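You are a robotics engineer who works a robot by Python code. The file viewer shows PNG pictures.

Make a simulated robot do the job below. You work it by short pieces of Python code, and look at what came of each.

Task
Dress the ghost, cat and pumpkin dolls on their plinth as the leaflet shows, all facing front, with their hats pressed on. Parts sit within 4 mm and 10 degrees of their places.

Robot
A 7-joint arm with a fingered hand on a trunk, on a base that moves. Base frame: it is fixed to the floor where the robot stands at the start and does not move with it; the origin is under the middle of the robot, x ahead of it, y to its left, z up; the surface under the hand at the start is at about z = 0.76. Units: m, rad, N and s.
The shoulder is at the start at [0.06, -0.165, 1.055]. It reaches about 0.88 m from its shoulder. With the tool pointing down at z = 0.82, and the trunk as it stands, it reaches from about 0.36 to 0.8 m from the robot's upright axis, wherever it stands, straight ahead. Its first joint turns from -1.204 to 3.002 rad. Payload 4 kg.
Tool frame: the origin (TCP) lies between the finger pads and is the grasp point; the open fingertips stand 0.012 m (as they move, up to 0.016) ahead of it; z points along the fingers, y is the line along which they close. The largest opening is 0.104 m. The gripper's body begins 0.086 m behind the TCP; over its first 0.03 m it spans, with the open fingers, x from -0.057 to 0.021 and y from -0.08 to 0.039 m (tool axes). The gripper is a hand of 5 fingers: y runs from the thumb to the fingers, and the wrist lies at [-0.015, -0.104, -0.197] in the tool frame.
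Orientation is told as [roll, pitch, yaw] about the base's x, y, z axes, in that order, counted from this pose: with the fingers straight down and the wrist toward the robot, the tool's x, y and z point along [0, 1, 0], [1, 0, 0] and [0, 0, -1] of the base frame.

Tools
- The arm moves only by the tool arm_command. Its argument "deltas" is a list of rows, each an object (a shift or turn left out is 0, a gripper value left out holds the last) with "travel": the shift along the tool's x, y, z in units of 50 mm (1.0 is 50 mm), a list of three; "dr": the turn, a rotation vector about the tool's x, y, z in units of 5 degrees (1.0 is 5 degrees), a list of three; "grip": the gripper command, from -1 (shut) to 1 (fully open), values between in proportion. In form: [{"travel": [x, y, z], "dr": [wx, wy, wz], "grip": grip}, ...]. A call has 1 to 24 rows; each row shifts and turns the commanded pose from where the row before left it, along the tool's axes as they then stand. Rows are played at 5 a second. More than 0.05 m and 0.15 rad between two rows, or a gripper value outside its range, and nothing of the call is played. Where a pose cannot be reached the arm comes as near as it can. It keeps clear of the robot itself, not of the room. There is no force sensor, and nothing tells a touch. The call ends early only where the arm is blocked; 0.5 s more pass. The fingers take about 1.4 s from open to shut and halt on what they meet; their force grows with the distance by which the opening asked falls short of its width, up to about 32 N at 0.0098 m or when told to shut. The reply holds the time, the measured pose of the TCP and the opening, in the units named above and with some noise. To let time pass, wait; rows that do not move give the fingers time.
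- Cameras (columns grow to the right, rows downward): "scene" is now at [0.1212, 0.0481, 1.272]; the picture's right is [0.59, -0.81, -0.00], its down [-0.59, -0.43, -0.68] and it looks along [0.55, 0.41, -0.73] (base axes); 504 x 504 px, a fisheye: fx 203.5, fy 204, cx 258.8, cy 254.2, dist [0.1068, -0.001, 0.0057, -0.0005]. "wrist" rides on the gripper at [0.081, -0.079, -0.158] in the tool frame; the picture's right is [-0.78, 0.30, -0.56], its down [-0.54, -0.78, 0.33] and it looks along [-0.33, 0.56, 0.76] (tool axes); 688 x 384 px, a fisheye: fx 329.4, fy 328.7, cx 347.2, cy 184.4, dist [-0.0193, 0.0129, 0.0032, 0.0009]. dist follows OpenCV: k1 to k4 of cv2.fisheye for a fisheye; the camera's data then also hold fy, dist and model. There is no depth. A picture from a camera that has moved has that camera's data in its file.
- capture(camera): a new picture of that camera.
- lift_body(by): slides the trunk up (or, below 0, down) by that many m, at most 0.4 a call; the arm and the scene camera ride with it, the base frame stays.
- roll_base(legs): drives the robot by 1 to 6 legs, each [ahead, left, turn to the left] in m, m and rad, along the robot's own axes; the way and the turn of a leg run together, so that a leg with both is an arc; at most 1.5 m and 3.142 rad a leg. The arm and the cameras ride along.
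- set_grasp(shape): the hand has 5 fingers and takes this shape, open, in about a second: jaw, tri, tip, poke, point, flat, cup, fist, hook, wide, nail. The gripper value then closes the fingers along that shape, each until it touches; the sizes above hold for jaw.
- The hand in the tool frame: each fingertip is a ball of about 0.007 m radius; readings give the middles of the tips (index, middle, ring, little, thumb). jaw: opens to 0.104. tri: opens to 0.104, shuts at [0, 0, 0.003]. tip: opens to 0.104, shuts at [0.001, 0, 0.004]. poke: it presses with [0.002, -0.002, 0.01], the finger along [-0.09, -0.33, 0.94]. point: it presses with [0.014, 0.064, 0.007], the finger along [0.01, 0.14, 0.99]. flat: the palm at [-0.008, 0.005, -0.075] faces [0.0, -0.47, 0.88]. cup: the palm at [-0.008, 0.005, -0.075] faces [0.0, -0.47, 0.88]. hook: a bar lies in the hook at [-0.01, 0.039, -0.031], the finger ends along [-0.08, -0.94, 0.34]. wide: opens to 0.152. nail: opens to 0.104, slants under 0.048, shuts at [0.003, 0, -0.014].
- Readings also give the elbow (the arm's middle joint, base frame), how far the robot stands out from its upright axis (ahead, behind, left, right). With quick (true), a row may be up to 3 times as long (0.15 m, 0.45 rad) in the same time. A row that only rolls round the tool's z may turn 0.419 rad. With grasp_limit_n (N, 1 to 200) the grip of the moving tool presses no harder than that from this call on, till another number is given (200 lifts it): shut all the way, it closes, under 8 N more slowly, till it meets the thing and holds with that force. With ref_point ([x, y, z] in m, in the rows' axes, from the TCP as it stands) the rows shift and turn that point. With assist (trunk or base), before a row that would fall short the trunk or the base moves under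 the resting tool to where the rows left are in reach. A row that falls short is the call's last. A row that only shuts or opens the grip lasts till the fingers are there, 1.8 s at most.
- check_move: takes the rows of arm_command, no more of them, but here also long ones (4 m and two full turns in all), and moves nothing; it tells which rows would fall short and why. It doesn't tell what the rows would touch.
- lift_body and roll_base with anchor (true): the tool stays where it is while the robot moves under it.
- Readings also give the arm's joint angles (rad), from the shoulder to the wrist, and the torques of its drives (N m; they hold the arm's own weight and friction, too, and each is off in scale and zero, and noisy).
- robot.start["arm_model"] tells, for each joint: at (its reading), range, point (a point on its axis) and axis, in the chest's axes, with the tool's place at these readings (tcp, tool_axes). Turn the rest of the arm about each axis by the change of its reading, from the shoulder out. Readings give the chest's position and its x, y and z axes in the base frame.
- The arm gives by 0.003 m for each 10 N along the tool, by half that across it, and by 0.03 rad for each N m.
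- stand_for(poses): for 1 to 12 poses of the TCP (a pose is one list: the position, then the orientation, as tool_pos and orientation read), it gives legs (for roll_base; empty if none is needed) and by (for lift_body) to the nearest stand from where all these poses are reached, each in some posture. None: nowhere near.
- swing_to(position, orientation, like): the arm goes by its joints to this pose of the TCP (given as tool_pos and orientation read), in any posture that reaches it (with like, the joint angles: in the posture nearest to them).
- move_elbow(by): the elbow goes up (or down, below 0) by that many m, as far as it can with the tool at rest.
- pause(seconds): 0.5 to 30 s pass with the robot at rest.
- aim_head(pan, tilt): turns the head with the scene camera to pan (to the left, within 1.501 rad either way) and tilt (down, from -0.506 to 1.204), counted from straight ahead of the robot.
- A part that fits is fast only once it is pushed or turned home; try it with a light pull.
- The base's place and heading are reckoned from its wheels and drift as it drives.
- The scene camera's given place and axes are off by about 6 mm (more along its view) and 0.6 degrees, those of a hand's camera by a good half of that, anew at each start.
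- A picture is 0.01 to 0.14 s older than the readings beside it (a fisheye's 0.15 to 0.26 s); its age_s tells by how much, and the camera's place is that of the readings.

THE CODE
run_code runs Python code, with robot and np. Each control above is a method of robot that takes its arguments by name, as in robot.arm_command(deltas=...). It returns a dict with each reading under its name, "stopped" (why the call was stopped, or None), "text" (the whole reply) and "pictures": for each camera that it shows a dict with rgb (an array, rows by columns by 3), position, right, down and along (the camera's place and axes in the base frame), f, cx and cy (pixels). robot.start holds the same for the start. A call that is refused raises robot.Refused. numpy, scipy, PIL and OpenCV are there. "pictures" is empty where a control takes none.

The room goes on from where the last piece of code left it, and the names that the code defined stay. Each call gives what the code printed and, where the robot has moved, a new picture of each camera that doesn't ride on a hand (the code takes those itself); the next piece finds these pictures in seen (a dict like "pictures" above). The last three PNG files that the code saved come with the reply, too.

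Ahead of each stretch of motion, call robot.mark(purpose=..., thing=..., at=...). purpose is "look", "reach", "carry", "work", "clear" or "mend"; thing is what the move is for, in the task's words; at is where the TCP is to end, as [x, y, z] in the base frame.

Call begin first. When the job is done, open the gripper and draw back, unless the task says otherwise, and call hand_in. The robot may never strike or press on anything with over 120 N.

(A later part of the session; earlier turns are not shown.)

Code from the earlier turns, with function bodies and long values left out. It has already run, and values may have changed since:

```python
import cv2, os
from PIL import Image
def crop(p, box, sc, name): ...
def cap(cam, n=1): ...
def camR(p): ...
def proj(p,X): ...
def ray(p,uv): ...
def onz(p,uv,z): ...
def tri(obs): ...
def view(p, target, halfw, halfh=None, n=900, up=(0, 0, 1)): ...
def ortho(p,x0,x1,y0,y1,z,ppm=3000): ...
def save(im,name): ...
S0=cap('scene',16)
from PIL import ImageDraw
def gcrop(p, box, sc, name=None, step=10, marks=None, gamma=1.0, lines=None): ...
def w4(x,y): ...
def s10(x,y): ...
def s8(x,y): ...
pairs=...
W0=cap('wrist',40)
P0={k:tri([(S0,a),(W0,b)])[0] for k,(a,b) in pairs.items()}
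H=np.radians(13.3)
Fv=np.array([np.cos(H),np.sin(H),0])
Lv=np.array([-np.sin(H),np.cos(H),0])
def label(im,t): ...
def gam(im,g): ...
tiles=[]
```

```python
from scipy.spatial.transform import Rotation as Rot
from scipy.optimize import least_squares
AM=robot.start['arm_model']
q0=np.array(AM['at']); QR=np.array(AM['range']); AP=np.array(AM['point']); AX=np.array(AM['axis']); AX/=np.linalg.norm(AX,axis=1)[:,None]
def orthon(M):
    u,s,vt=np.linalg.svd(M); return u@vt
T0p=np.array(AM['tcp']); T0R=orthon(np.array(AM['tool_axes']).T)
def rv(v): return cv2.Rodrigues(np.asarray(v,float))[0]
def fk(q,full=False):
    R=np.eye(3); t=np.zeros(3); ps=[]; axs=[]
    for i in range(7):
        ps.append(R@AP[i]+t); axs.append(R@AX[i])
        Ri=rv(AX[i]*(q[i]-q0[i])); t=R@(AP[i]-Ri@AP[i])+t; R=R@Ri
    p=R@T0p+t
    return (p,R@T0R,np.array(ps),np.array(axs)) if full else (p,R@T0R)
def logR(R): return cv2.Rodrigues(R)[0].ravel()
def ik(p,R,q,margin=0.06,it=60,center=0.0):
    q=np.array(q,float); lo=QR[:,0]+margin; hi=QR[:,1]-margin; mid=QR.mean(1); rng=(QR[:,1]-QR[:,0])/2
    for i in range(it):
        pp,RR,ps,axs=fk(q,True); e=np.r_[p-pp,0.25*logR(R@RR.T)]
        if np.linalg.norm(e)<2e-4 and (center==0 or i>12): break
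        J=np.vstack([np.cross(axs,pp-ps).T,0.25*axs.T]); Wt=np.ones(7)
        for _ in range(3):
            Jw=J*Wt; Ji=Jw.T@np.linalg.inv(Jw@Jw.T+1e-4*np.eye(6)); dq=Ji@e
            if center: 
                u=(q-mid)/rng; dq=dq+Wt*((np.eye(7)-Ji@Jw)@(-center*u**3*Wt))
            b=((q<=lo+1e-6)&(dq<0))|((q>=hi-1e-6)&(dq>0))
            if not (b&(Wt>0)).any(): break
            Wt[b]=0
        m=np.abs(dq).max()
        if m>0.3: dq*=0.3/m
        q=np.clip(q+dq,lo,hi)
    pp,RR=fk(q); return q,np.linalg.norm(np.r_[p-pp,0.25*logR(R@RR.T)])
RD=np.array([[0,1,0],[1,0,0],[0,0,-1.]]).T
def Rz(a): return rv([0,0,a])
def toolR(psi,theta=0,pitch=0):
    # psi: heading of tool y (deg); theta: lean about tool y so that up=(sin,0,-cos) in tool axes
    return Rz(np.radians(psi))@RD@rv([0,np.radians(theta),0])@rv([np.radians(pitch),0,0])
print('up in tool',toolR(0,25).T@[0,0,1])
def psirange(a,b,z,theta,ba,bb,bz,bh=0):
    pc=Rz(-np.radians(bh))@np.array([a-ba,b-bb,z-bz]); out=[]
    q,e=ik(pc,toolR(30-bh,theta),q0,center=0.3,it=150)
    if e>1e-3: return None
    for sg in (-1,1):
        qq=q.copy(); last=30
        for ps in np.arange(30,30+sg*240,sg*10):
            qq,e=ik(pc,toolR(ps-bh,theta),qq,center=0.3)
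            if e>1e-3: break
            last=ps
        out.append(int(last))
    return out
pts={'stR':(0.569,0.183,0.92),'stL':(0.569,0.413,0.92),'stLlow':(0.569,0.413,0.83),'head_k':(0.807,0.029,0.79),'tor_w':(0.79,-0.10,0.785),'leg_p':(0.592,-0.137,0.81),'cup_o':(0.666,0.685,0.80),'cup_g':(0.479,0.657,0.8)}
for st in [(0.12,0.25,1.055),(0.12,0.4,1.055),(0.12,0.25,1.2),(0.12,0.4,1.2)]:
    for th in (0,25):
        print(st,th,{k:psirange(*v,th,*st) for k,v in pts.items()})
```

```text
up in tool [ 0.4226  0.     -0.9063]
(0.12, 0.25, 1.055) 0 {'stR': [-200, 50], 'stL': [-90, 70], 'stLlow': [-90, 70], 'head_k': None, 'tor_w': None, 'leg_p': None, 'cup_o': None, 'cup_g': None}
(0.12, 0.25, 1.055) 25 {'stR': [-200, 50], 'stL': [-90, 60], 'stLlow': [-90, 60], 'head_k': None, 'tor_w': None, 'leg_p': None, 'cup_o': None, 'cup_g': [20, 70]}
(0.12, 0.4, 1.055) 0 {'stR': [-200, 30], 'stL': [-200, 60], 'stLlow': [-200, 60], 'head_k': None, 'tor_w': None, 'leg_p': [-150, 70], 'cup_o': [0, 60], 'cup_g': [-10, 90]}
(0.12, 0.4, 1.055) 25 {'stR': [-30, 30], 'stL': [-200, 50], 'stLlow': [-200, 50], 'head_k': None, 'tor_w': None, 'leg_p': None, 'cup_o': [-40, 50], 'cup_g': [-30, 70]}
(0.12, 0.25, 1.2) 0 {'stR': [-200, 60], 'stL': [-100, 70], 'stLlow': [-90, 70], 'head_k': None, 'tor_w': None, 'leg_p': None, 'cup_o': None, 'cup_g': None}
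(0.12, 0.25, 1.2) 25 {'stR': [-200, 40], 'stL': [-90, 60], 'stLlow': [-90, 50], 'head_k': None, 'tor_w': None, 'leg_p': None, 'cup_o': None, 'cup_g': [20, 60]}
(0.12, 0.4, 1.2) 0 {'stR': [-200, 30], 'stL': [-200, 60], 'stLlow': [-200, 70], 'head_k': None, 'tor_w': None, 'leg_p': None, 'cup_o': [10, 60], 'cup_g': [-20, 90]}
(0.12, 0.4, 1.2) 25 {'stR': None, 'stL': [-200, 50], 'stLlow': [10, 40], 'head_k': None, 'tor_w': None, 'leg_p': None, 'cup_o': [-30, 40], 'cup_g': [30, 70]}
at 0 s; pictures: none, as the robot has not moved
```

```python
def ik2(p,R,q,n=8):
    q,e=ik(p,R,q,it=n,center=0.15); return ik(p,R,q,it=60)
def psirange(a,b,z,theta,ba,bb,bz,bh=0,start=0):
    pc=Rz(-np.radians(bh))@np.array([a-ba,b-bb,z-bz]); out=[]
    q,e=ik2(pc,toolR(start-bh,theta),q0,30)
    if e>1e-3: return None
    for sg in (-1,1):
        qq=q.copy(); last=start
        for ps in np.arange(start,start+sg*250,sg*10):
            qq,e=ik2(pc,toolR(ps-bh,theta),qq)
            if e>1e-3: break
            last=ps
        out.append(int(last))
    return out
for st in [(0.12,0.25,1.055),(0.12,0.4,1.055),(0.12,0.25,1.2),(0.12,0.4,1.2)]:
    for th in (0,25):
        print(st,th,{k:psirange(*v,th,*st) for k,v in pts.items()})
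q=q0.copy()
for ps in range(0,200,20):
    q,e=ik2(np.array([0.45,-0.05,-0.15]),toolR(ps,0),q,20); print(ps,q.round(2),round(e,4),fk(q,True)[2][3])
q=q0.copy()
for ps in range(0,-200,-20):
    q,e=ik2(np.array([0.45,-0.05,-0.15]),toolR(ps,0),q,20); print(ps,q.round(2),round(e,4),fk(q,True)[2][3])
```

```text
(0.12, 0.25, 1.055) 0 {'stR': [-240, 50], 'stL': [-90, 70], 'stLlow': [-90, 70], 'head_k': [-110, 10], 'tor_w': [-120, 0], 'leg_p': [-240, 10], 'cup_o': None, 'cup_g': None}
(0.12, 0.25, 1.055) 25 {'stR': [-240, 50], 'stL': [-90, 60], 'stLlow': [-90, 60], 'head_k': [-140, 0], 'tor_w': None, 'leg_p': None, 'cup_o': None, 'cup_g': None}
(0.12, 0.4, 1.055) 0 {'stR': [-240, 30], 'stL': [-240, 60], 'stLlow': [-240, 60], 'head_k': [-100, 0], 'tor_w': None, 'leg_p': None, 'cup_o': [0, 60], 'cup_g': [-10, 90]}
(0.12, 0.4, 1.055) 25 {'stR': [-30, 30], 'stL': [-240, 50], 'stLlow': [-240, 50], 'head_k': None, 'tor_w': None, 'leg_p': None, 'cup_o': [-40, 50], 'cup_g': [-30, 70]}
(0.12, 0.25, 1.2) 0 {'stR': [-240, 60], 'stL': [-100, 70], 'stLlow': [-90, 80], 'head_k': [-90, 10], 'tor_w': [-100, 0], 'leg_p': [-240, 10], 'cup_o': None, 'cup_g': None}
(0.12, 0.25, 1.2) 25 {'stR': [-240, 40], 'stL': [-90, 60], 'stLlow': [-90, 50], 'head_k': [-120, 0], 'tor_w': None, 'leg_p': None, 'cup_o': None, 'cup_g': None}
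(0.12, 0.4, 1.2) 0 {'stR': [-240, 30], 'stL': [-240, 60], 'stLlow': [-240, 70], 'head_k': [-90, 0], 'tor_w': None, 'leg_p': None, 'cup_o': None, 'cup_g': [-20, 90]}
(0.12, 0.4, 1.2) 25 {'stR': [-240, 20], 'stL': [-240, 50], 'stLlow': None, 'head_k': None, 'tor_w': None, 'leg_p': None, 'cup_o': [-30, 40], 'cup_g': [-40, 70]}
0 [ 1.7   0.76 -1.54  2.29 -2.06  1.57 -1.61] 0.0001 [ 0.3143 -0.3839  0.0361]
20 [ 1.71  0.88 -1.55  2.29 -2.    1.3  -2.01] 0.0001 [ 0.2873 -0.4124  0.0331]
40 [ 1.66  0.95 -1.51  2.23 -1.83  1.11 -2.48] 0.0 [ 0.2699 -0.4287  0.021 ]
60 [ 1.72  0.96 -1.59  2.15 -1.57  0.98 -2.94] 0.0084 [ 0.2656 -0.431   0.0326]
80 [ 2.36  0.89 -2.23  2.24 -1.63  0.53 -2.94] 0.1142 [ 0.2259 -0.4167  0.1534]
100 [ 2.39  0.6  -2.51  2.3  -1.81  0.21 -2.94] 0.1226 [ 0.2643 -0.3444  0.2011]
120 [ 2.42  0.36 -2.51  2.26 -1.9   0.1  -2.94] 0.1719 [ 0.2821 -0.2713  0.2321]
140 [ 2.17  0.3  -2.51  1.47 -2.8  -1.31 -2.17] 0.1552 [ 0.3366 -0.2525  0.1732]
160 [ 2.13  0.18 -2.51  1.29 -2.8  -1.61 -2.29] 0.1771 [ 0.3502 -0.2116  0.1667]
180 [ 2.05  0.05 -2.51  1.02 -2.8  -1.95 -2.39] 0.2042 [ 0.3664 -0.1678  0.1426]
0 [ 1.7   0.76 -1.54  2.29 -2.06  1.57 -1.61] 0.0001 [ 0.3143 -0.3839  0.0361]
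-20 [ 1.89  0.62 -1.74  2.24 -1.95  1.66 -1.19] 0.0001 [ 0.3306 -0.3458  0.0894]
-40 [ 2.03  0.48 -1.88  2.15 -1.76  1.71 -0.84] 0.0 [ 0.3383 -0.3026  0.1327]
-60 [ 2.09  0.36 -1.97  2.02 -1.54  1.74 -0.57] 0.0 [ 0.342  -0.2654  0.1566]
-80 [ 2.1   0.28 -2.02  1.88 -1.35  1.79 -0.33] 0.0 [ 0.3466 -0.2407  0.162 ]
-100 [ 2.07  0.25 -2.03  1.74 -1.17  1.84 -0.1 ] 0.0 [ 0.3533 -0.2297  0.1546]
-120 [ 2.02  0.25 -2.02  1.62 -1.03  1.89  0.15] 0.0001 [ 0.3606 -0.231   0.1392]
-140 [ 1.96  0.29 -1.97  1.53 -0.91  1.91  0.43] 0.0001 [ 0.366  -0.2431  0.1194]
-160 [ 1.89  0.35 -1.91  1.48 -0.82  1.89  0.72] 0.0001 [ 0.3674 -0.2637  0.0983]
-180 [ 1.83  0.44 -1.83  1.47 -0.77  1.81  1.03] 0.0001 [ 0.3632 -0.2906  0.0782]
at 0 s; pictures: none, as the robot has not moved
```

```python
def T2B(a,b,z): return a*Fv+b*Lv+np.array([0,0,z])
def B2T(X): X=np.asarray(X); return np.stack([X@Fv,X@Lv,X[...,2]],-1)
def onplane(p,uv,n,c):
    d=ray(p,uv); t=(c-p['position']@n)/(d@n); return p['position']+d*np.asarray(t)[...,None]
for uv in [(324.6,130.4),(304.8,222)]: print(B2T(onplane(S0,uv,Lv,0.085)))
for uv in [(207,120),(195.8,200)]: print(B2T(onplane(S0,uv,Lv,0.512)))
print('wall',B2T(onz(W0,w4(460,60),0.76)),B2T(onz(W0,w4(985,290),0.76)))
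print('front edge',B2T(onz(W0,w4(300,1270),0.76)),B2T(onz(W0,w4(895,1330),0.76)),B2T(onz(S0,s8(0,487),0.76)))
for z in (0.1,0.2,0.3): print(z,[onz(S0,uv,z).round(3) for uv in [(232,400),(250,392),(300,430),(305,445)]])
gcrop(S0,(60,230,400,504),4,'a.png',step=20,gamma=0.8)
gcrop(S0,(300,100,504,300),6,'b.png',step=20,gamma=0.8)
```

```text
[0.7573 0.085  1.1357]
[0.6569 0.085  0.8748]
[0.8006 0.512  1.1249]
[0.6554 0.512  0.8578]
wall [0.8759 0.0921 0.76  ] [ 0.8911 -0.1695  0.76  ]
front edge [0.4303 0.0034 0.76  ] [ 0.4452 -0.1928  0.76  ] [0.3928 0.7426 0.76  ]
0.1 [array([0.103, 0.209, 0.1  ]), array([0.192, 0.161, 0.1  ]), array([ 0.182, -0.151,  0.1  ]), array([ 0.135, -0.21 ,  0.1  ])]
0.2 [array([0.105, 0.195, 0.2  ]), array([0.186, 0.151, 0.2  ]), array([ 0.177, -0.134,  0.2  ]), array([ 0.134, -0.188,  0.2  ])]
0.3 [array([0.106, 0.181, 0.3  ]), array([0.18 , 0.141, 0.3  ]), array([ 0.172, -0.117,  0.3  ]), array([ 0.133, -0.166,  0.3  ])]
at 0 s; pictures: a.png, b.png
```

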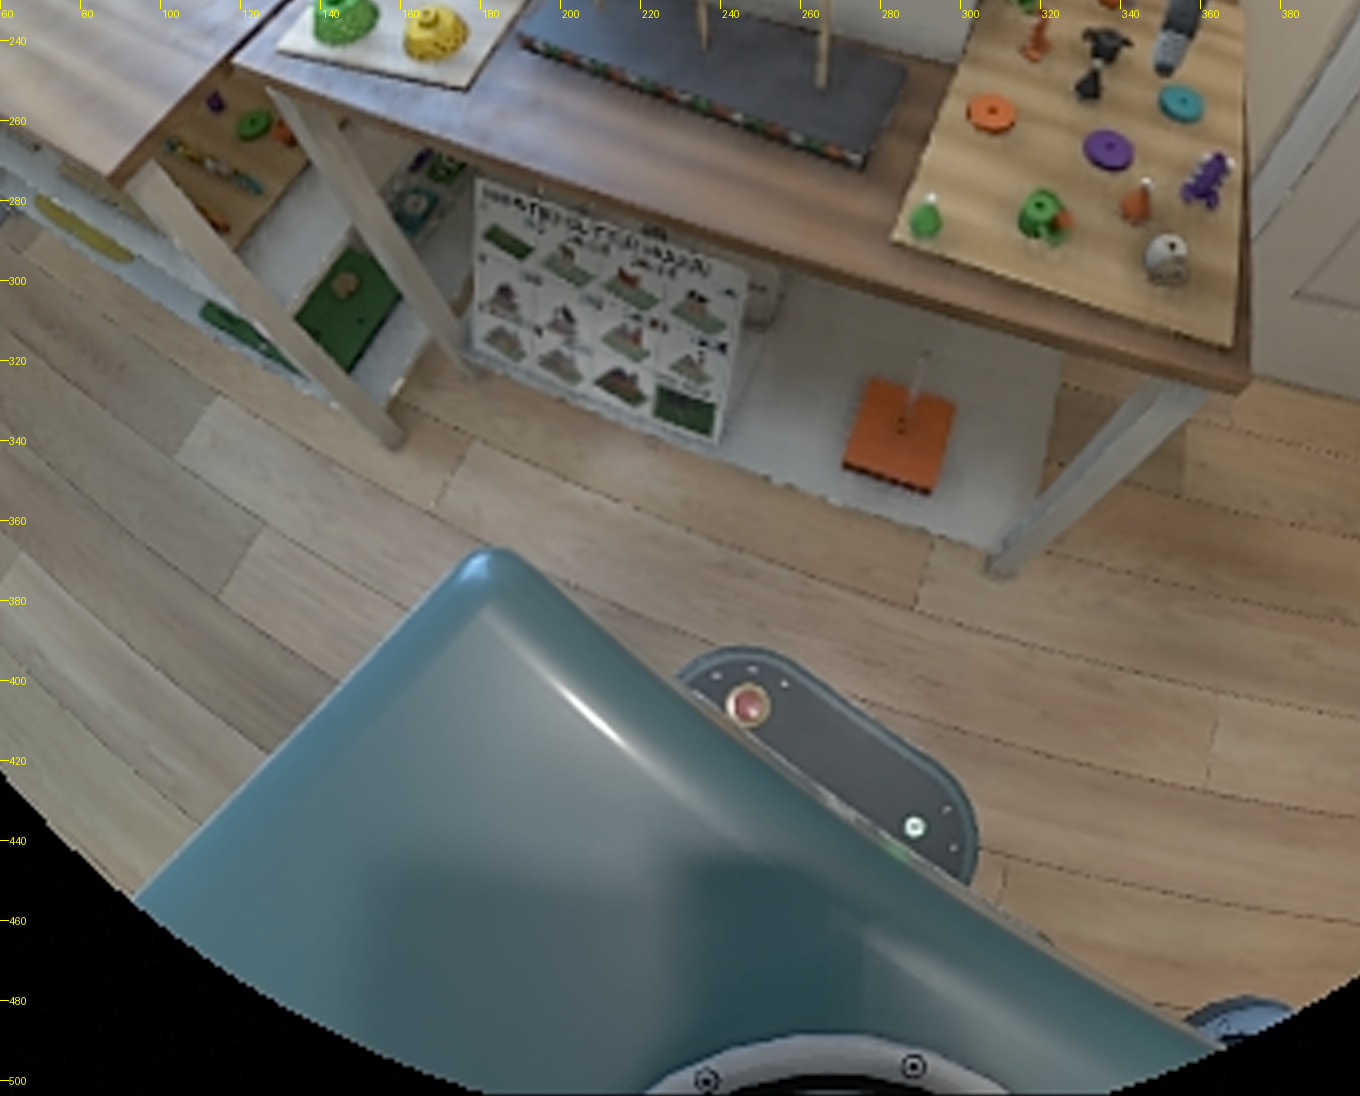

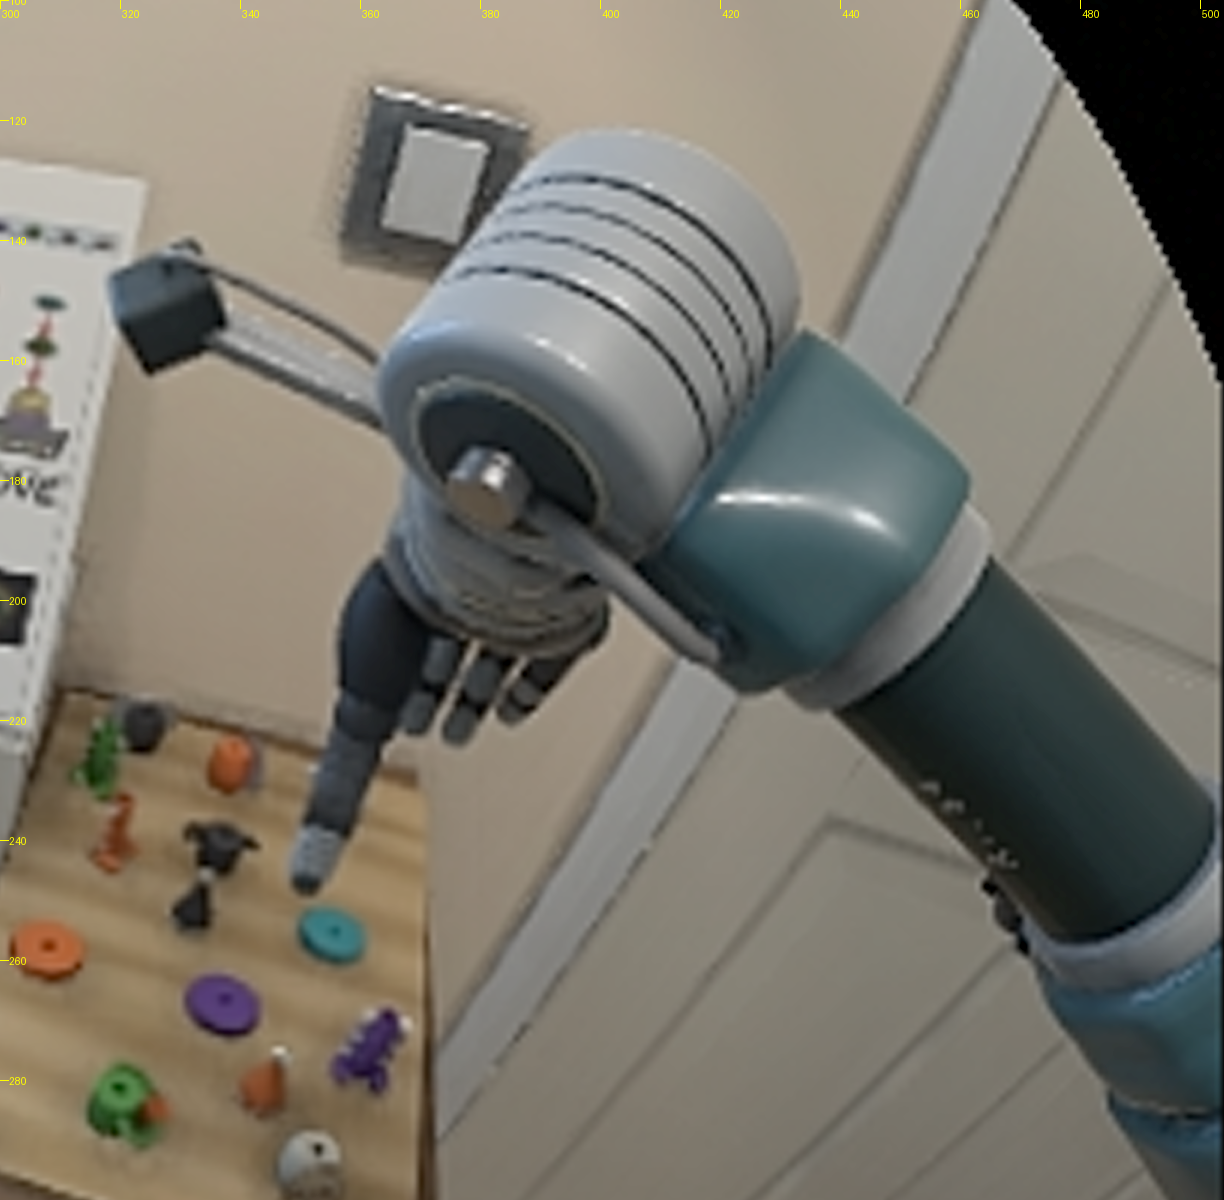

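```python
def unview(p,target,halfw,n,up,xy):
    t=np.array(target,float); a=t-p['position']; a/=np.linalg.norm(a)
    r=np.cross(a,up); r/=np.linalg.norm(r); d=np.cross(a,r)
    return proj(p,t+(-halfw+2*halfw*xy[0]/(n-1))*r+(-halfw+2*halfw*xy[1]/(n-1))*d)
def pv(k,xy):
    c=P0[k].copy(); c[2]=(c[2]+0.765)/2
    return unview(W0,c,0.038,450,Fv,xy)
for k,h,A,B in [('leg_o',(236,148),(212,205),(260,110)),('leg_g',(231,117),(175,107),(284,148)),('leg_p',(296,181),(226,184),(344,189))]:
    hh=B2T(onz(W0,pv(k,h),0.813)); a=B2T(onz(W0,pv(k,A),0.809)); b=B2T(onz(W0,pv(k,B),0.809))
    d=b-a; print(k,hh,(a+b)/2,np.linalg.norm(d),np.degrees(np.arctan2(d[1],d[0]))-90)
print('2nd table corner',B2T(onz(S0,(86.5,274),0.76)))
def rpy(R): return Rot.from_matrix(R@RD.T).as_euler('xyz')
def Rof(o): return Rot.from_euler('xyz',o).as_matrix()@RD
poses=[(0.70,0.027,0.81,20),(0.76,0.047,0.81,-20),(0.59,-0.137,0.81,-35),(0.585,0.413,0.82,-45),(0.577,0.298,0.82,10),(0.57,0.183,0.82,-40),(0.57,0.183,0.99,-40),(0.666,0.685,0.80,20),(0.479,0.657,0.80,20)]
for st in [(0.10,0.38,1.055),(0.10,0.35,1.055),(0.10,0.38,1.0)]:
    print(st)
    for a,b,z,ps in poses:
        q,e=ik2(np.array([a-st[0],b-st[1],z-st[2]]),toolR(ps,22),q0,30); print('  ',(a,b,z,ps),q.round(2),round(e,4),(fk(q,True)[2][3]+st).round(2))
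print(robot.stand_for(poses=[list(map(float,T2B(a,b,z)))+list(map(float,rpy(toolR(ps+13.3,22)))) for a,b,z,ps in poses]))
X=np.array([robot.capture(camera='wrist')['pictures']['wrist']['position'] for i in range(8)]); print(X.std(0),X[0])
```

```text
leg_o [0.7019 0.0261 0.813 ] [0.7029 0.0259 0.809 ] 0.020442176143220418 -112.56301577304248
leg_g [0.7651 0.0453 0.813 ] [0.7663 0.0456 0.809 ] 0.020320671849547417 -207.12076701104803
leg_p [ 0.5924 -0.1383  0.813 ] [ 0.5926 -0.1384  0.809 ] 0.021665196140608137 -174.1142257212224
2nd table corner [0.2246 0.7624 0.76  ]
(0.1, 0.38, 1.055)
   (0.7, 0.027, 0.81, 20) [ 0.89  1.2  -0.85  1.52 -1.62  0.99 -2.94] 0.0744 [ 0.27 -0.1   0.98]
   (0.76, 0.047, 0.81, -20) [ 1.22  1.1  -1.28  1.42 -1.9   0.81 -2.28] 0.0 [ 0.32 -0.08  1.  ]
   (0.59, -0.137, 0.81, -35) [ 1.    1.68 -1.27  1.66 -1.7   0.58 -2.31] 0.0001 [ 0.15 -0.12  1.07]
   (0.585, 0.413, 0.82, -45) [ 1.59  0.37 -1.78  2.1  -2.3   1.74 -0.48] 0.0002 [0.48 0.11 1.06]
   (0.577, 0.298, 0.82, 10) [ 1.14  1.09 -1.27  2.19 -2.13  0.95 -2.01] 0.0 [ 0.32 -0.08  0.99]
   (0.57, 0.183, 0.82, -40) [ 1.16  1.23 -1.35  2.37 -2.51  1.42 -1.12] 0.0001 [ 0.28 -0.1   1.01]
   (0.57, 0.183, 0.99, -40) [ 1.63  1.19 -1.21  2.32 -1.99  1.68 -1.28] 0.0001 [ 0.3  -0.09  1.07]
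   (0.666, 0.685, 0.8, 20) [ 1.43 -0.09 -1.62  1.19 -2.11  0.85 -1.89] 0.0001 [0.49 0.27 1.01]
   (0.479, 0.657, 0.8, 20) [ 1.42  0.02 -1.69  1.9  -2.44  1.2  -1.31] 0.0001 [0.49 0.23 1.  ]
(0.1, 0.35, 1.055)
   (0.7, 0.027, 0.81, 20) [ 0.9   1.17 -0.85  1.53 -1.62  0.99 -2.94] 0.0621 [ 0.28 -0.12  0.98]
   (0.76, 0.047, 0.81, -20) [ 1.23  1.07 -1.29  1.48 -1.98  0.83 -2.17] 0.0 [ 0.33 -0.1   1.  ]
   (0.59, -0.137, 0.81, -35) [ 0.99  1.68 -1.26  1.75 -1.83  0.6  -2.15] 0.0 [ 0.14 -0.15  1.07]
   (0.585, 0.413, 0.82, -45) [ 1.61  0.27 -1.8   2.03 -2.26  1.74 -0.45] 0.0002 [0.49 0.11 1.07]
   (0.577, 0.298, 0.82, 10) [ 1.16  1.01 -1.3   2.19 -2.19  1.   -1.93] 0.0001 [ 0.34 -0.09  0.98]
   (0.57, 0.183, 0.82, -40) [ 1.22  1.13 -1.41  2.38 -2.52  1.5  -1.05] 0.0001 [ 0.31 -0.11  1.  ]
   (0.57, 0.183, 0.99, -40) [ 1.69  1.1  -1.28  2.33 -1.99  1.72 -1.19] 0.0001 [ 0.33 -0.11  1.08]
   (0.666, 0.685, 0.8, 20) [ 1.43 -0.19 -1.63  1.07 -2.08  0.84 -1.91] 0.0001 [0.48 0.27 1.01]
   (0.479, 0.657, 0.8, 20) [ 1.44 -0.07 -1.7   1.8  -2.42  1.18 -1.3 ] 0.0001 [0.49 0.23 1.01]
(0.1, 0.38, 1.0)
   (0.7, 0.027, 0.81, 20) [ 0.92  1.26 -0.78  1.49 -1.51  1.08 -2.94] 0.0897 [ 0.26 -0.1   0.94]
   (0.76, 0.047, 0.81, -20) [ 1.31  1.11 -1.24  1.44 -1.87  0.93 -2.3 ] 0.0 [ 0.32 -0.08  0.96]
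   (0.59, -0.137, 0.81, -35) [ 1.09  1.71 -1.2   1.68 -1.65  0.74 -2.36] 0.0 [ 0.14 -0.12  1.02]
   (0.585, 0.413, 0.82, -45) [ 1.72  0.38 -1.73  2.12 -2.15  1.76 -0.51] 0.0002 [0.48 0.11 1.05]
   (0.577, 0.298, 0.82, 10) [ 1.25  1.09 -1.21  2.21 -1.98  1.05 -2.04] 0.0 [ 0.32 -0.08  0.95]
   (0.57, 0.183, 0.82, -40) [ 1.3   1.24 -1.29  2.39 -2.33  1.5  -1.18] 0.0001 [ 0.28 -0.1   0.97]
   (0.57, 0.183, 0.99, -40) [ 1.79  1.14 -1.2   2.24 -1.87  1.76 -1.33] 0.0001 [ 0.31 -0.09  1.04]
   (0.666, 0.685, 0.8, 20) [ 1.52 -0.08 -1.57  1.22 -2.03  0.92 -1.91] 0.0001 [0.49 0.26 0.98]
   (0.479, 0.657, 0.8, 20) [ 1.56  0.02 -1.63  1.92 -2.29  1.22 -1.31] 0.0001 [0.5  0.23 1.  ]
{'stopped': None, 'text': 'legs: [[0.075, 0.3, 0.0], [0.0, 0.0, 0.262]]\nby: 0.0', 'legs': [[0.075, 0.3, 0.0], [0.0, 0.0, 0.262]], 'by': 0.0, 'pictures': {}}
[0. 0. 0.] [0.4402 0.1456 1.1605]
at 0 s; pictures: scene
```

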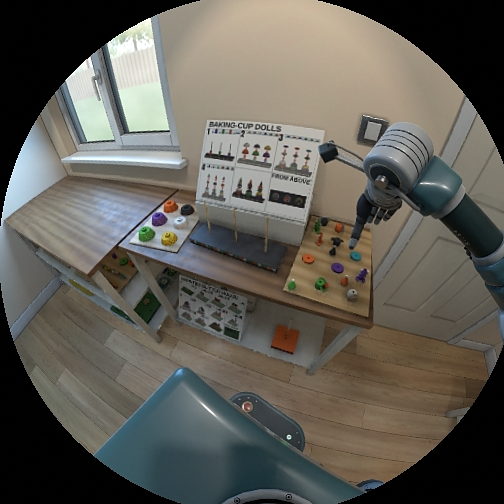

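```python
ST={k:v for k,v in robot.start.items() if k!='pictures'}
def upd(r):
    global ST
    for k,v in r.items():
        if k!='pictures': ST[k]=v
    if r.get('stopped'): print('STOPPED',r['stopped'])
    return r
def pose(): return np.array(ST['tool_pos']),Rof(ST['orientation'])
PICS={}
def shot(name,cam='wrist',n=12,stand=None):
    p=cap(cam,n); p['cam']=cam; p['st']=dict(ST); p['stand']=STAND if stand is None else stand; PICS[name]=p; return p
STAND=0
for nm,p,c in [('S0',S0,'scene'),('W0',W0,'wrist')]:
    p['cam']=c; p['st']=dict(ST); p['stand']=0; PICS[nm]=p
def arc(x,y,h):
    x0,y0,h0=ST['robot x, y, heading']; d=Rz(-h0)[:2,:2]@np.array([x-x0,y-y0]); w=h-h0
    V=np.array([[np.sin(w),-(1-np.cos(w))],[1-np.cos(w),np.sin(w)]])/w if abs(w)>1e-6 else np.eye(2)
    v=np.linalg.solve(V,d); return [float(v[0]),float(v[1]),float(w)]
tg=T2B(0.10,0.38,0); leg=arc(tg[0],tg[1],0.215); print(leg)
robot.mark(purpose='reach',thing='orange legs',at=[float(v) for v in ST['tool_pos']])
r=upd(robot.roll_base(legs=[leg],anchor=True)); print(r['text'])
STAND=1
W1=shot('W1'); S1=shot('S1','scene')
crop(W1,(0,0,688,384),2,'a.png')
```

```text
[0.04723185462573806, 0.3908888099856945, 0.218]
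clock: 8.4
tool_pos: [0.5161, 0.0714, 1.0026]
orientation: [0.002, 0.0, -0.002]
width: 0.1036
shape: jaw
fingertips: [[0.0063, 0.0577, 0.0017], [-0.0111, 0.0588, 0.0038], [-0.0282, 0.0598, -0.0004], [-0.0435, 0.0574, -0.0191], [0.0004, -0.0592, 0.0021]]
joint angles: [1.468, 1.667, -1.004, 1.986, -1.705, 1.436, -2.609]
joint torques: [4.38, 2.05, 7.62, -1.65, -0.28, -1.37, -0.01]
elbow: [0.155, -0.0842, 1.068]
trunk travel left (down, up): [-0.55, 0.36]
robot x, y, heading: [0.0048, 0.4006, 0.222]
stands out: [0.504, 0.24, 0.24, 0.572]
chest position: [0.0049, 0.397, 1.0549]
chest axes: [[0.9766, 0.2149, -0.0009], [-0.2149, 0.9766, 0.0037], [0.0017, -0.0034, 1.0]]
head pan, tilt: [0.635, 0.817]
at 8 s; pictures: scene, a.png
```

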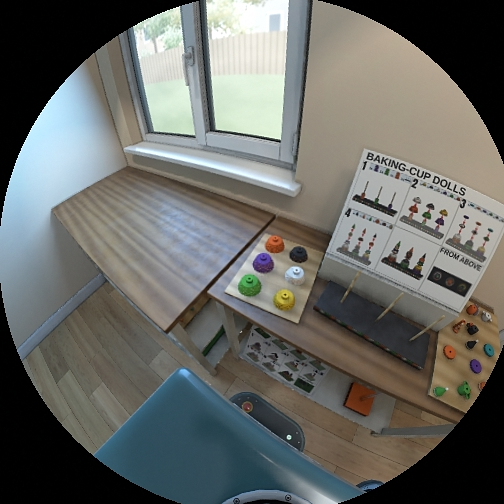

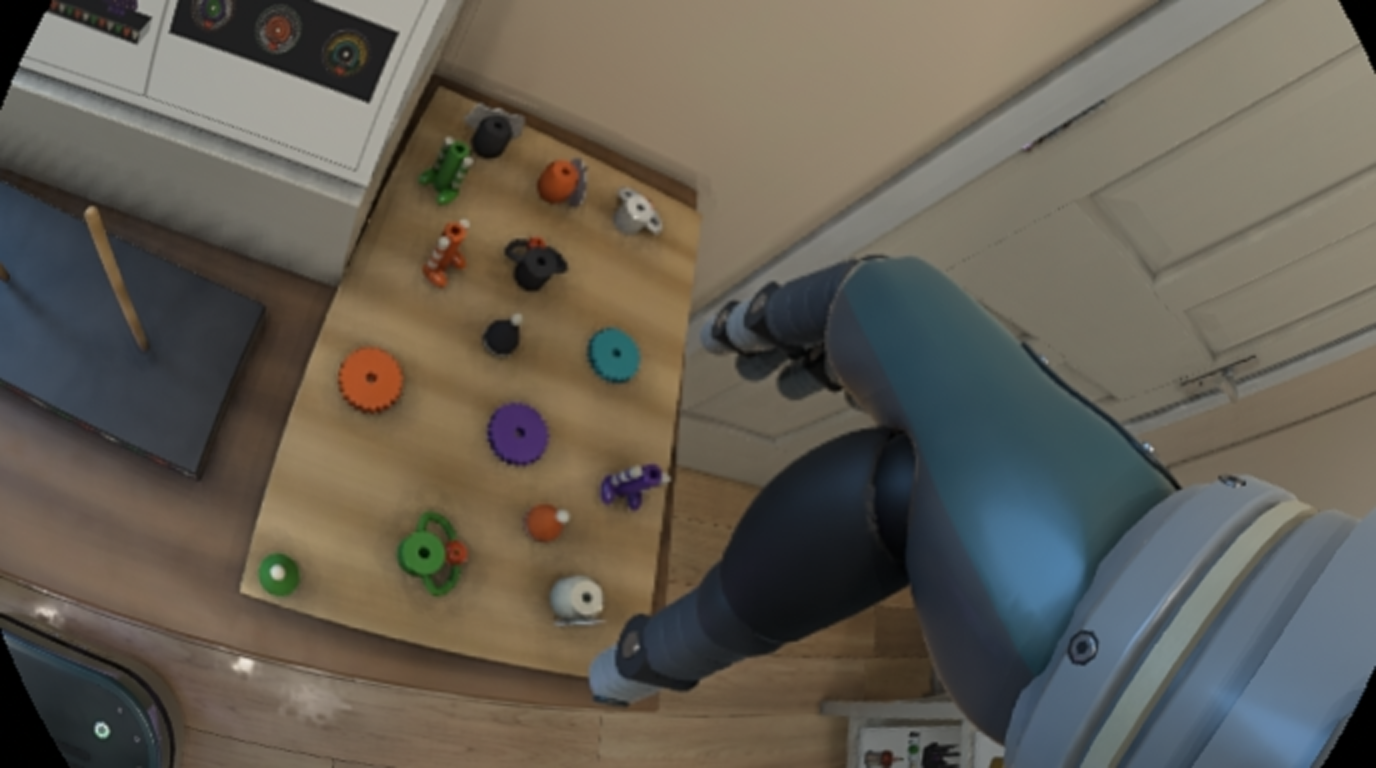

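```python
robot.mark(purpose='look',thing='leaflet and plinth',at=[float(v) for v in ST['tool_pos']])
r=upd(robot.aim_head(pan=-0.25,tilt=0.75))
S2=shot('S2','scene')
robot.mark(purpose='reach',thing='orange legs',at=[float(v) for v in T2B(0.70,0.026,0.81)])
r=upd(robot.set_grasp(shape='tip')); print(r['text'])
W2=shot('W2'); S3=shot('S3','scene')
print(S2['position'])
save(view(S2,T2B(0.715,0.298,0.99),0.25,0.17,1500),'a.png')
crop(W2,(0,0,688,384),2,'b.png')
gcrop(S3,(330,100,504,330),5,'c.png',step=20,gamma=0.8)
```

```text
clock: 10.9
tool_pos: [0.5162, 0.0711, 1.0026]
orientation: [0.002, 0.0, -0.002]
width: 0.0988
shape: tip
fingertips: [[0.0001, 0.0581, 0.0032], [-0.0099, -0.0021, -0.043], [-0.025, -0.0073, -0.0512], [-0.0364, -0.0091, -0.0568], [0.0004, -0.0592, 0.0021]]
joint angles: [1.468, 1.667, -1.002, 1.986, -1.707, 1.436, -2.608]
joint torques: [4.93, 1.05, 7.51, -1.13, -0.47, -1.24, 0.08]
elbow: [0.1571, -0.0821, 1.0672]
trunk travel left (down, up): [-0.55, 0.36]
robot x, y, heading: [0.0048, 0.4005, 0.222]
stands out: [0.497, 0.24, 0.24, 0.573]
chest position: [0.0051, 0.3965, 1.0549]
chest axes: [[0.9766, 0.2149, -0.001], [-0.2149, 0.9766, 0.0041], [0.0019, -0.0037, 1.0]]
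head pan, tilt: [-0.251, 0.752]
[0.141  0.4036 1.2777]
at 11 s; pictures: scene, a.png, b.png, c.png
```

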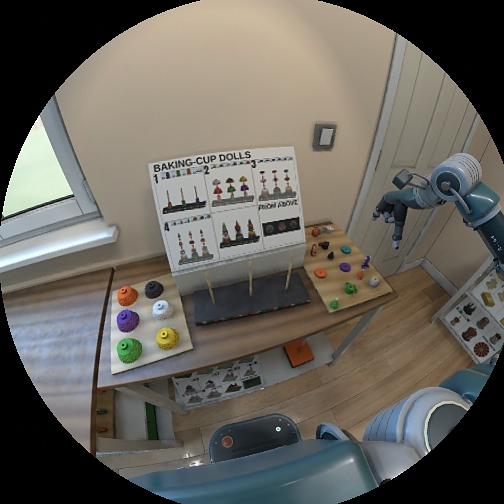

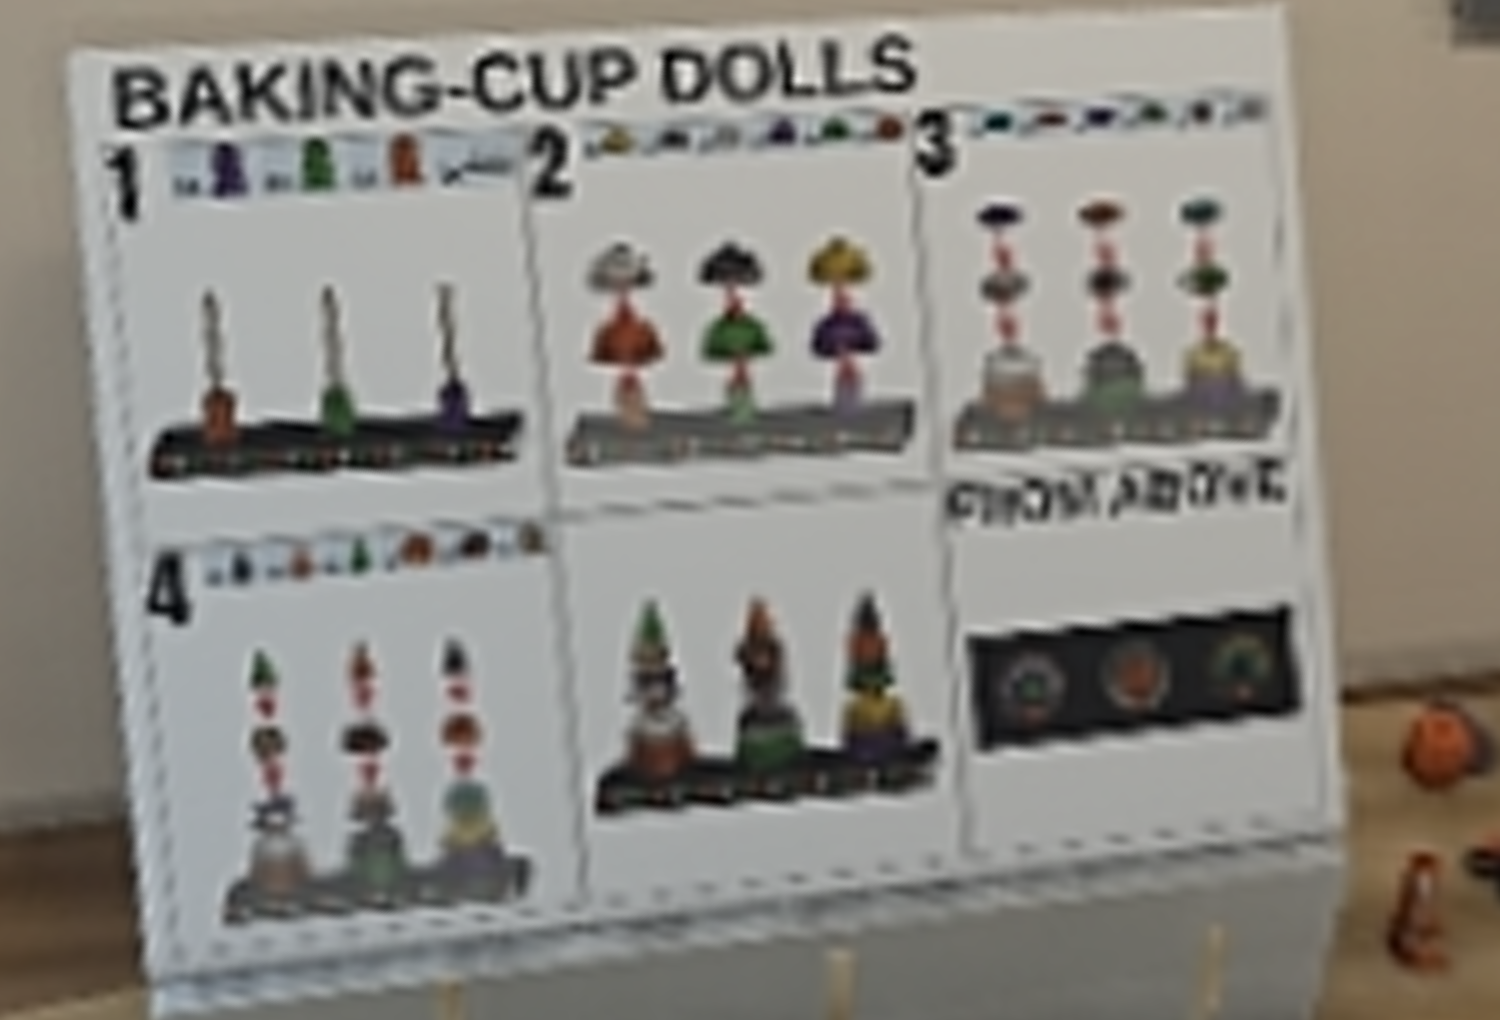

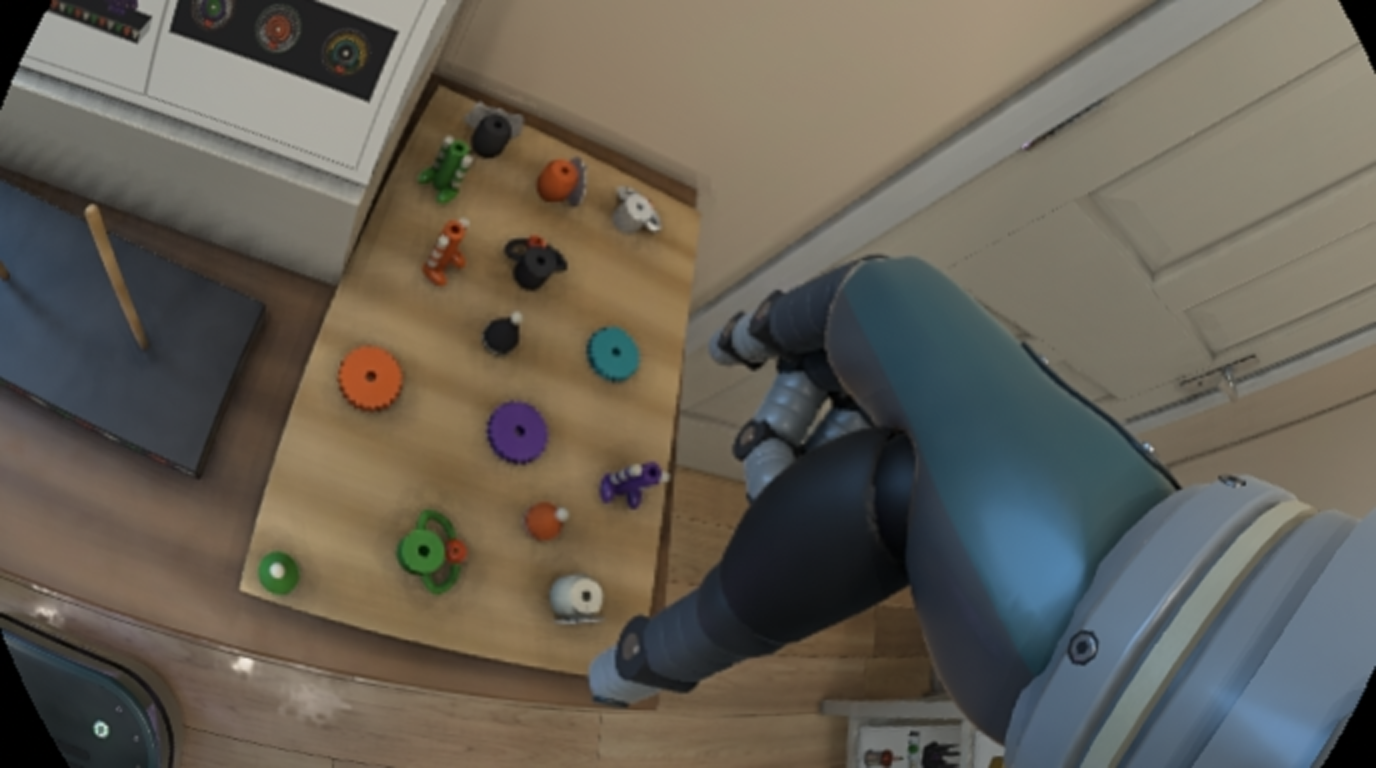

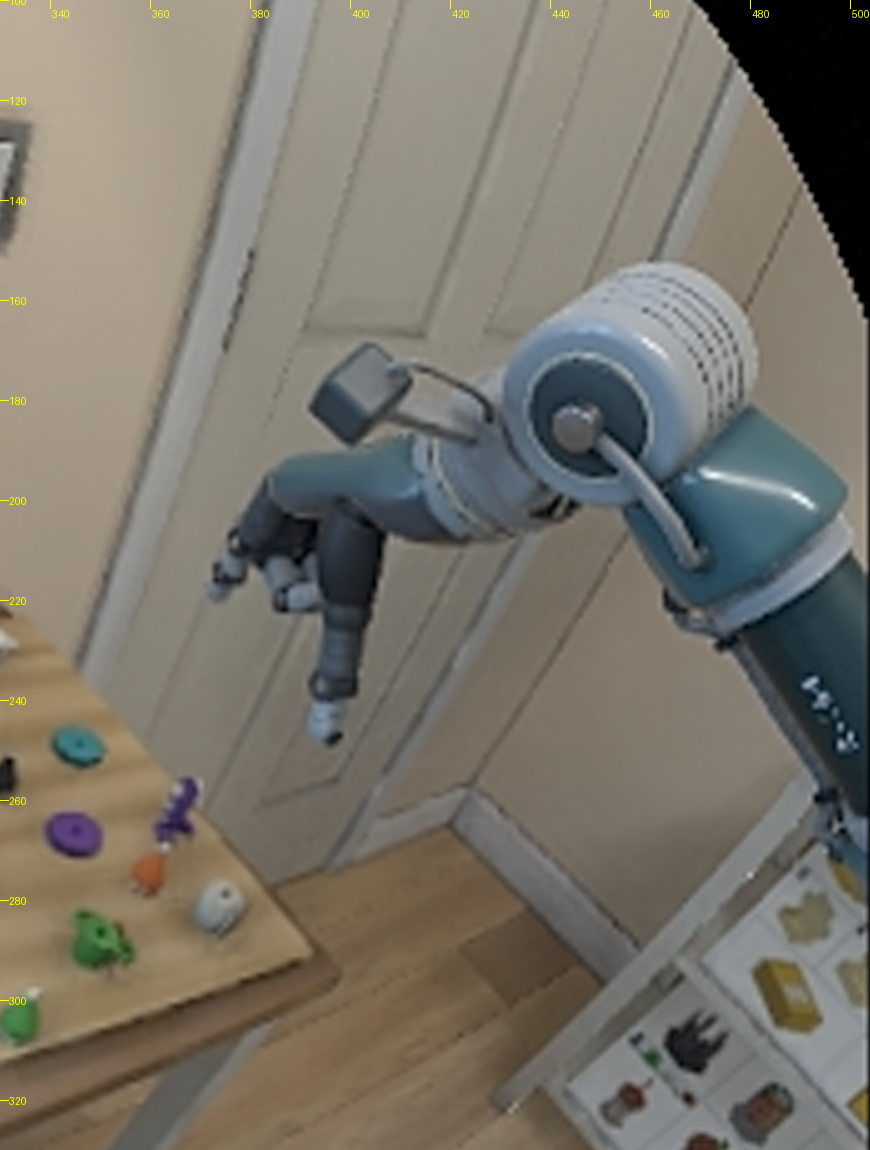

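```python
from scipy.spatial.transform import Slerp
GRIP=1.0
def g_of(w): return float(np.clip(w/0.052-1,-1,1))
def fl(v): return [float(x) for x in v]
def plan(wps,v=0.2,w=0.62,acc=0.45,blend=0.03,vend=None,start=None,g0=None):
    """wps: list of (p,R,grip or None). Smooth path with rounded corners, sampled at 5 Hz -> list of (p,R,g)."""
    p0,R0=start if start is not None else pose(); g=GRIP if g0 is None else g0
    P=[p0]; Rs=[R0]; G=[g]
    for p,R,gg in wps:
        P.append(np.array(p,float)); Rs.append(R); g=g if gg is None else gg; G.append(g)
    # dense samples; s in 'metres' (turns count through v/w)
    k=v/w; D=[]; Q=[]; GG=[]; ds=0.0005
    qprev=None
    for i in range(len(P)-1):
        rvv=logR(Rs[i].T@Rs[i+1]); L=max(np.linalg.norm(P[i+1]-P[i]),k*np.linalg.norm(rvv),1e-4); n=max(2,int(np.ceil(L/ds)))
        t=np.arange(n)/n; D.append(P[i]+t[:,None]*(P[i+1]-P[i])); GG.append(G[i]+t*(G[i+1]-G[i]))
        Q.append((Rot.from_matrix(Rs[i])*Rot.from_rotvec(t[:,None]*rvv)).as_quat())
    D=np.vstack(D+[P[-1][None]]); GG=np.concatenate(GG+[[G[-1]]]); Q=np.vstack(Q+[Rot.from_matrix(Rs[-1]).as_quat()[None]])
    for i in range(1,len(Q)):
        if Q[i]@Q[i-1]<0: Q[i]*=-1
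    A=np.hstack([D,Q,GG[:,None]]); N=len(A); m=int(blend/ds); C=np.vstack([np.zeros(8),np.cumsum(A,0)])
    idx=np.arange(N); hw=np.minimum(m,np.minimum(idx,N-1-idx)); A=(C[idx+hw+1]-C[idx-hw])/(2*hw+1)[:,None]
    Rr=Rot.from_quat(A[:,3:7]); dl=np.maximum(np.linalg.norm(np.diff(A[:,:3],axis=0),axis=1),k*(Rr[:-1].inv()*Rr[1:]).magnitude()); dl=np.maximum(dl,1e-7)
    s=np.r_[0,np.cumsum(dl)]; sm=(s[1:]+s[:-1])/2
    vv=np.minimum(v,np.minimum(np.sqrt(2*acc*sm),np.sqrt(2*(vend or acc)*(s[-1]-sm)))); T=np.r_[0,np.cumsum(dl/np.maximum(vv,1e-4))]
    n=max(1,int(np.ceil(T[-1]/0.2))); ti=np.interp(np.arange(1,n+1)/n*T[-1],T,idx)
    B=np.stack([np.interp(ti,idx,A[:,j]) for j in range(8)],1)
    return [(b[:3],Rot.from_quat(b[3:7]).as_matrix(),float(b[7])) for b in B]
def rows_of(path,start=None):
    p,R=start if start is not None else pose(); rows=[]
    for pp,RR,g in path:
        rows.append({'travel':fl(R.T@(pp-p)/0.05),'dr':fl(np.degrees(logR(R.T@RR))/5),'grip':float(np.clip(g,-1,1))}); p,R=pp,RR
    return rows
def run(path,check=True,**kw):
    global GRIP
    rows=rows_of(path); nch=int(np.ceil(len(rows)/24)); per=int(np.ceil(len(rows)/nch))
    for i in range(0,len(rows),per):
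        if check:
            c=robot.check_move(deltas=rows[i:i+per]); run.last=c
            if 'short' in c['text'] and 'no row' not in c['text'].lower() and 'none' not in c['text'].lower(): print('CHECK:',c['text']); raise RuntimeError('check')
        r=upd(robot.arm_command(deltas=rows[i:i+per],**kw)); GRIP=rows[i:i+per][-1]['grip']
        if r.get('stopped'): print(r['text']); raise RuntimeError('stopped')
    p,R=pose(); print('rows',len(rows),'at',B2T(p),'err mm',np.round((p-path[-1][0])*1000,2),'deg',np.round(np.degrees(logR(R@path[-1][1].T)),2),'w',ST['width'],'q',np.round(ST['joint angles'],2),'elbow',B2T(np.array(ST['elbow'])).round(2))
    return r
def TR(psi,theta=0,pitch=0): return toolR(psi+13.3,theta,pitch)
tgt=T2B(0.592,-0.137,0.875); Rt=TR(-24,22)
path=plan([(tgt,Rt,g_of(0.04))])
c=robot.check_move(deltas=rows_of(path)); print(len(path),c)
```

```text
7 {'stopped': None, 'text': 'every row is in reach\nfingertips at the last pose, as now bent (base frame): [[0.663, -0.006, 0.873], [0.597, -0.019, 0.912], [0.591, -0.037, 0.915], [0.587, -0.048, 0.914], [0.548, 0.016, 0.874]]', 'every row is in reach': '', 'fingertips at the last pose, as now bent (base frame)': [[0.663, -0.006, 0.873], [0.597, -0.019, 0.912], [0.591, -0.037, 0.915], [0.587, -0.048, 0.914], [0.548, 0.016, 0.874]], 'pictures': {}}
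at 11 s; pictures: scene
```

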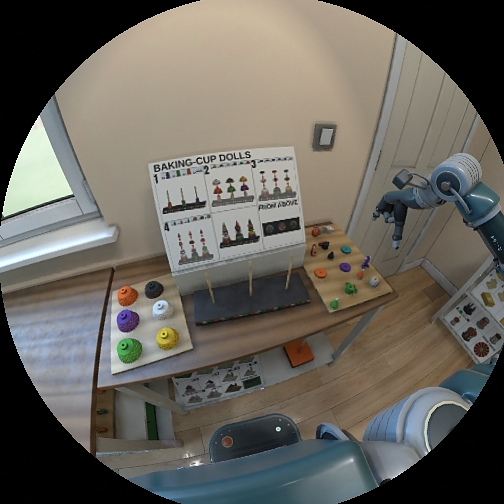

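```python
def run(path,check=True,**kw):
    global GRIP
    rows=rows_of(path); nch=int(np.ceil(len(rows)/24)); per=int(np.ceil(len(rows)/nch))
    for i in range(0,len(rows),per):
        if check:
            c=robot.check_move(deltas=rows[i:i+per])
            if 'every row is in reach' not in c['text']: print('CHECK:',c['text']); raise RuntimeError('check')
        r=upd(robot.arm_command(deltas=rows[i:i+per],**kw)); GRIP=rows[i:i+per][-1]['grip']
        if r.get('stopped'): print(r['text']); raise RuntimeError('stopped')
    p,R=pose(); print('rows',len(rows),'at',B2T(p),'err mm',np.round((p-path[-1][0])*1000,2),'deg',np.round(np.degrees(logR(R@path[-1][1].T)),2),'w',ST['width'],'q',np.round(ST['joint angles'],2),'elbow',B2T(np.array(ST['elbow'])).round(2))
    return r
print('shelf foot',B2T(onz(S3,(431,321),0)))
robot.mark(purpose='reach',thing='purple legs',at=fl(T2B(0.592,-0.137,0.81)))
r=run(path); print(r['text']); print(r['pictures'].keys())
W3=shot('W3'); S4=shot('S4','scene')
def tipmarks(p):
    st=p['st']; R=Rof(st['orientation']); return proj(p,np.array(st['tool_pos'])+np.array(st['fingertips'])@R.T)
gcrop(W3,(0,0,688,384),2,'a.png',step=50,marks=tipmarks(W3))
```

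```text
shelf foot [ 0.4406 -1.1002  0.    ]
rows 7 at [ 0.5904 -0.1357  0.8754] err mm [-1.84  0.94  0.4 ] deg [-0.37  0.19 -0.19] w 0.0365 q [ 1.26  1.65 -1.28  1.57 -1.43  0.82 -2.73] elbow [ 0.14 -0.12  1.06]
clock: 13.4
tool_pos: [0.6058, 0.0038, 0.8754]
orientation: [0.377, 0.002, -0.19]
width: 0.0365
shape: tip
fingertips: [[0.0001, 0.0265, 0.0036], [-0.009, -0.0038, -0.0467], [-0.0252, -0.0069, -0.0556], [-0.0354, -0.0081, -0.0616], [-0.0004, -0.0278, 0.0026]]
joint angles: [1.262, 1.649, -1.285, 1.569, -1.433, 0.819, -2.731]
joint torques: [5.87, 5.69, 9.17, -0.03, 0.23, -1.35, 0.02]
elbow: [0.164, -0.0822, 1.0635]
joints allow a turn about the tool's z of: [2.618, 0.0]
trunk travel left (down, up): [-0.55, 0.36]
robot x, y, heading: [0.0048, 0.4005, 0.222]
stands out: [0.549, 0.24, 0.24, 0.608]
chest position: [0.005, 0.3964, 1.0557]
chest axes: [[0.9766, 0.2149, -0.0011], [-0.2149, 0.9766, 0.0044], [0.0021, -0.0041, 1.0]]
head pan, tilt: [-0.251, 0.752]
dict_keys([])
at 13 s; pictures: scene, a.png
```

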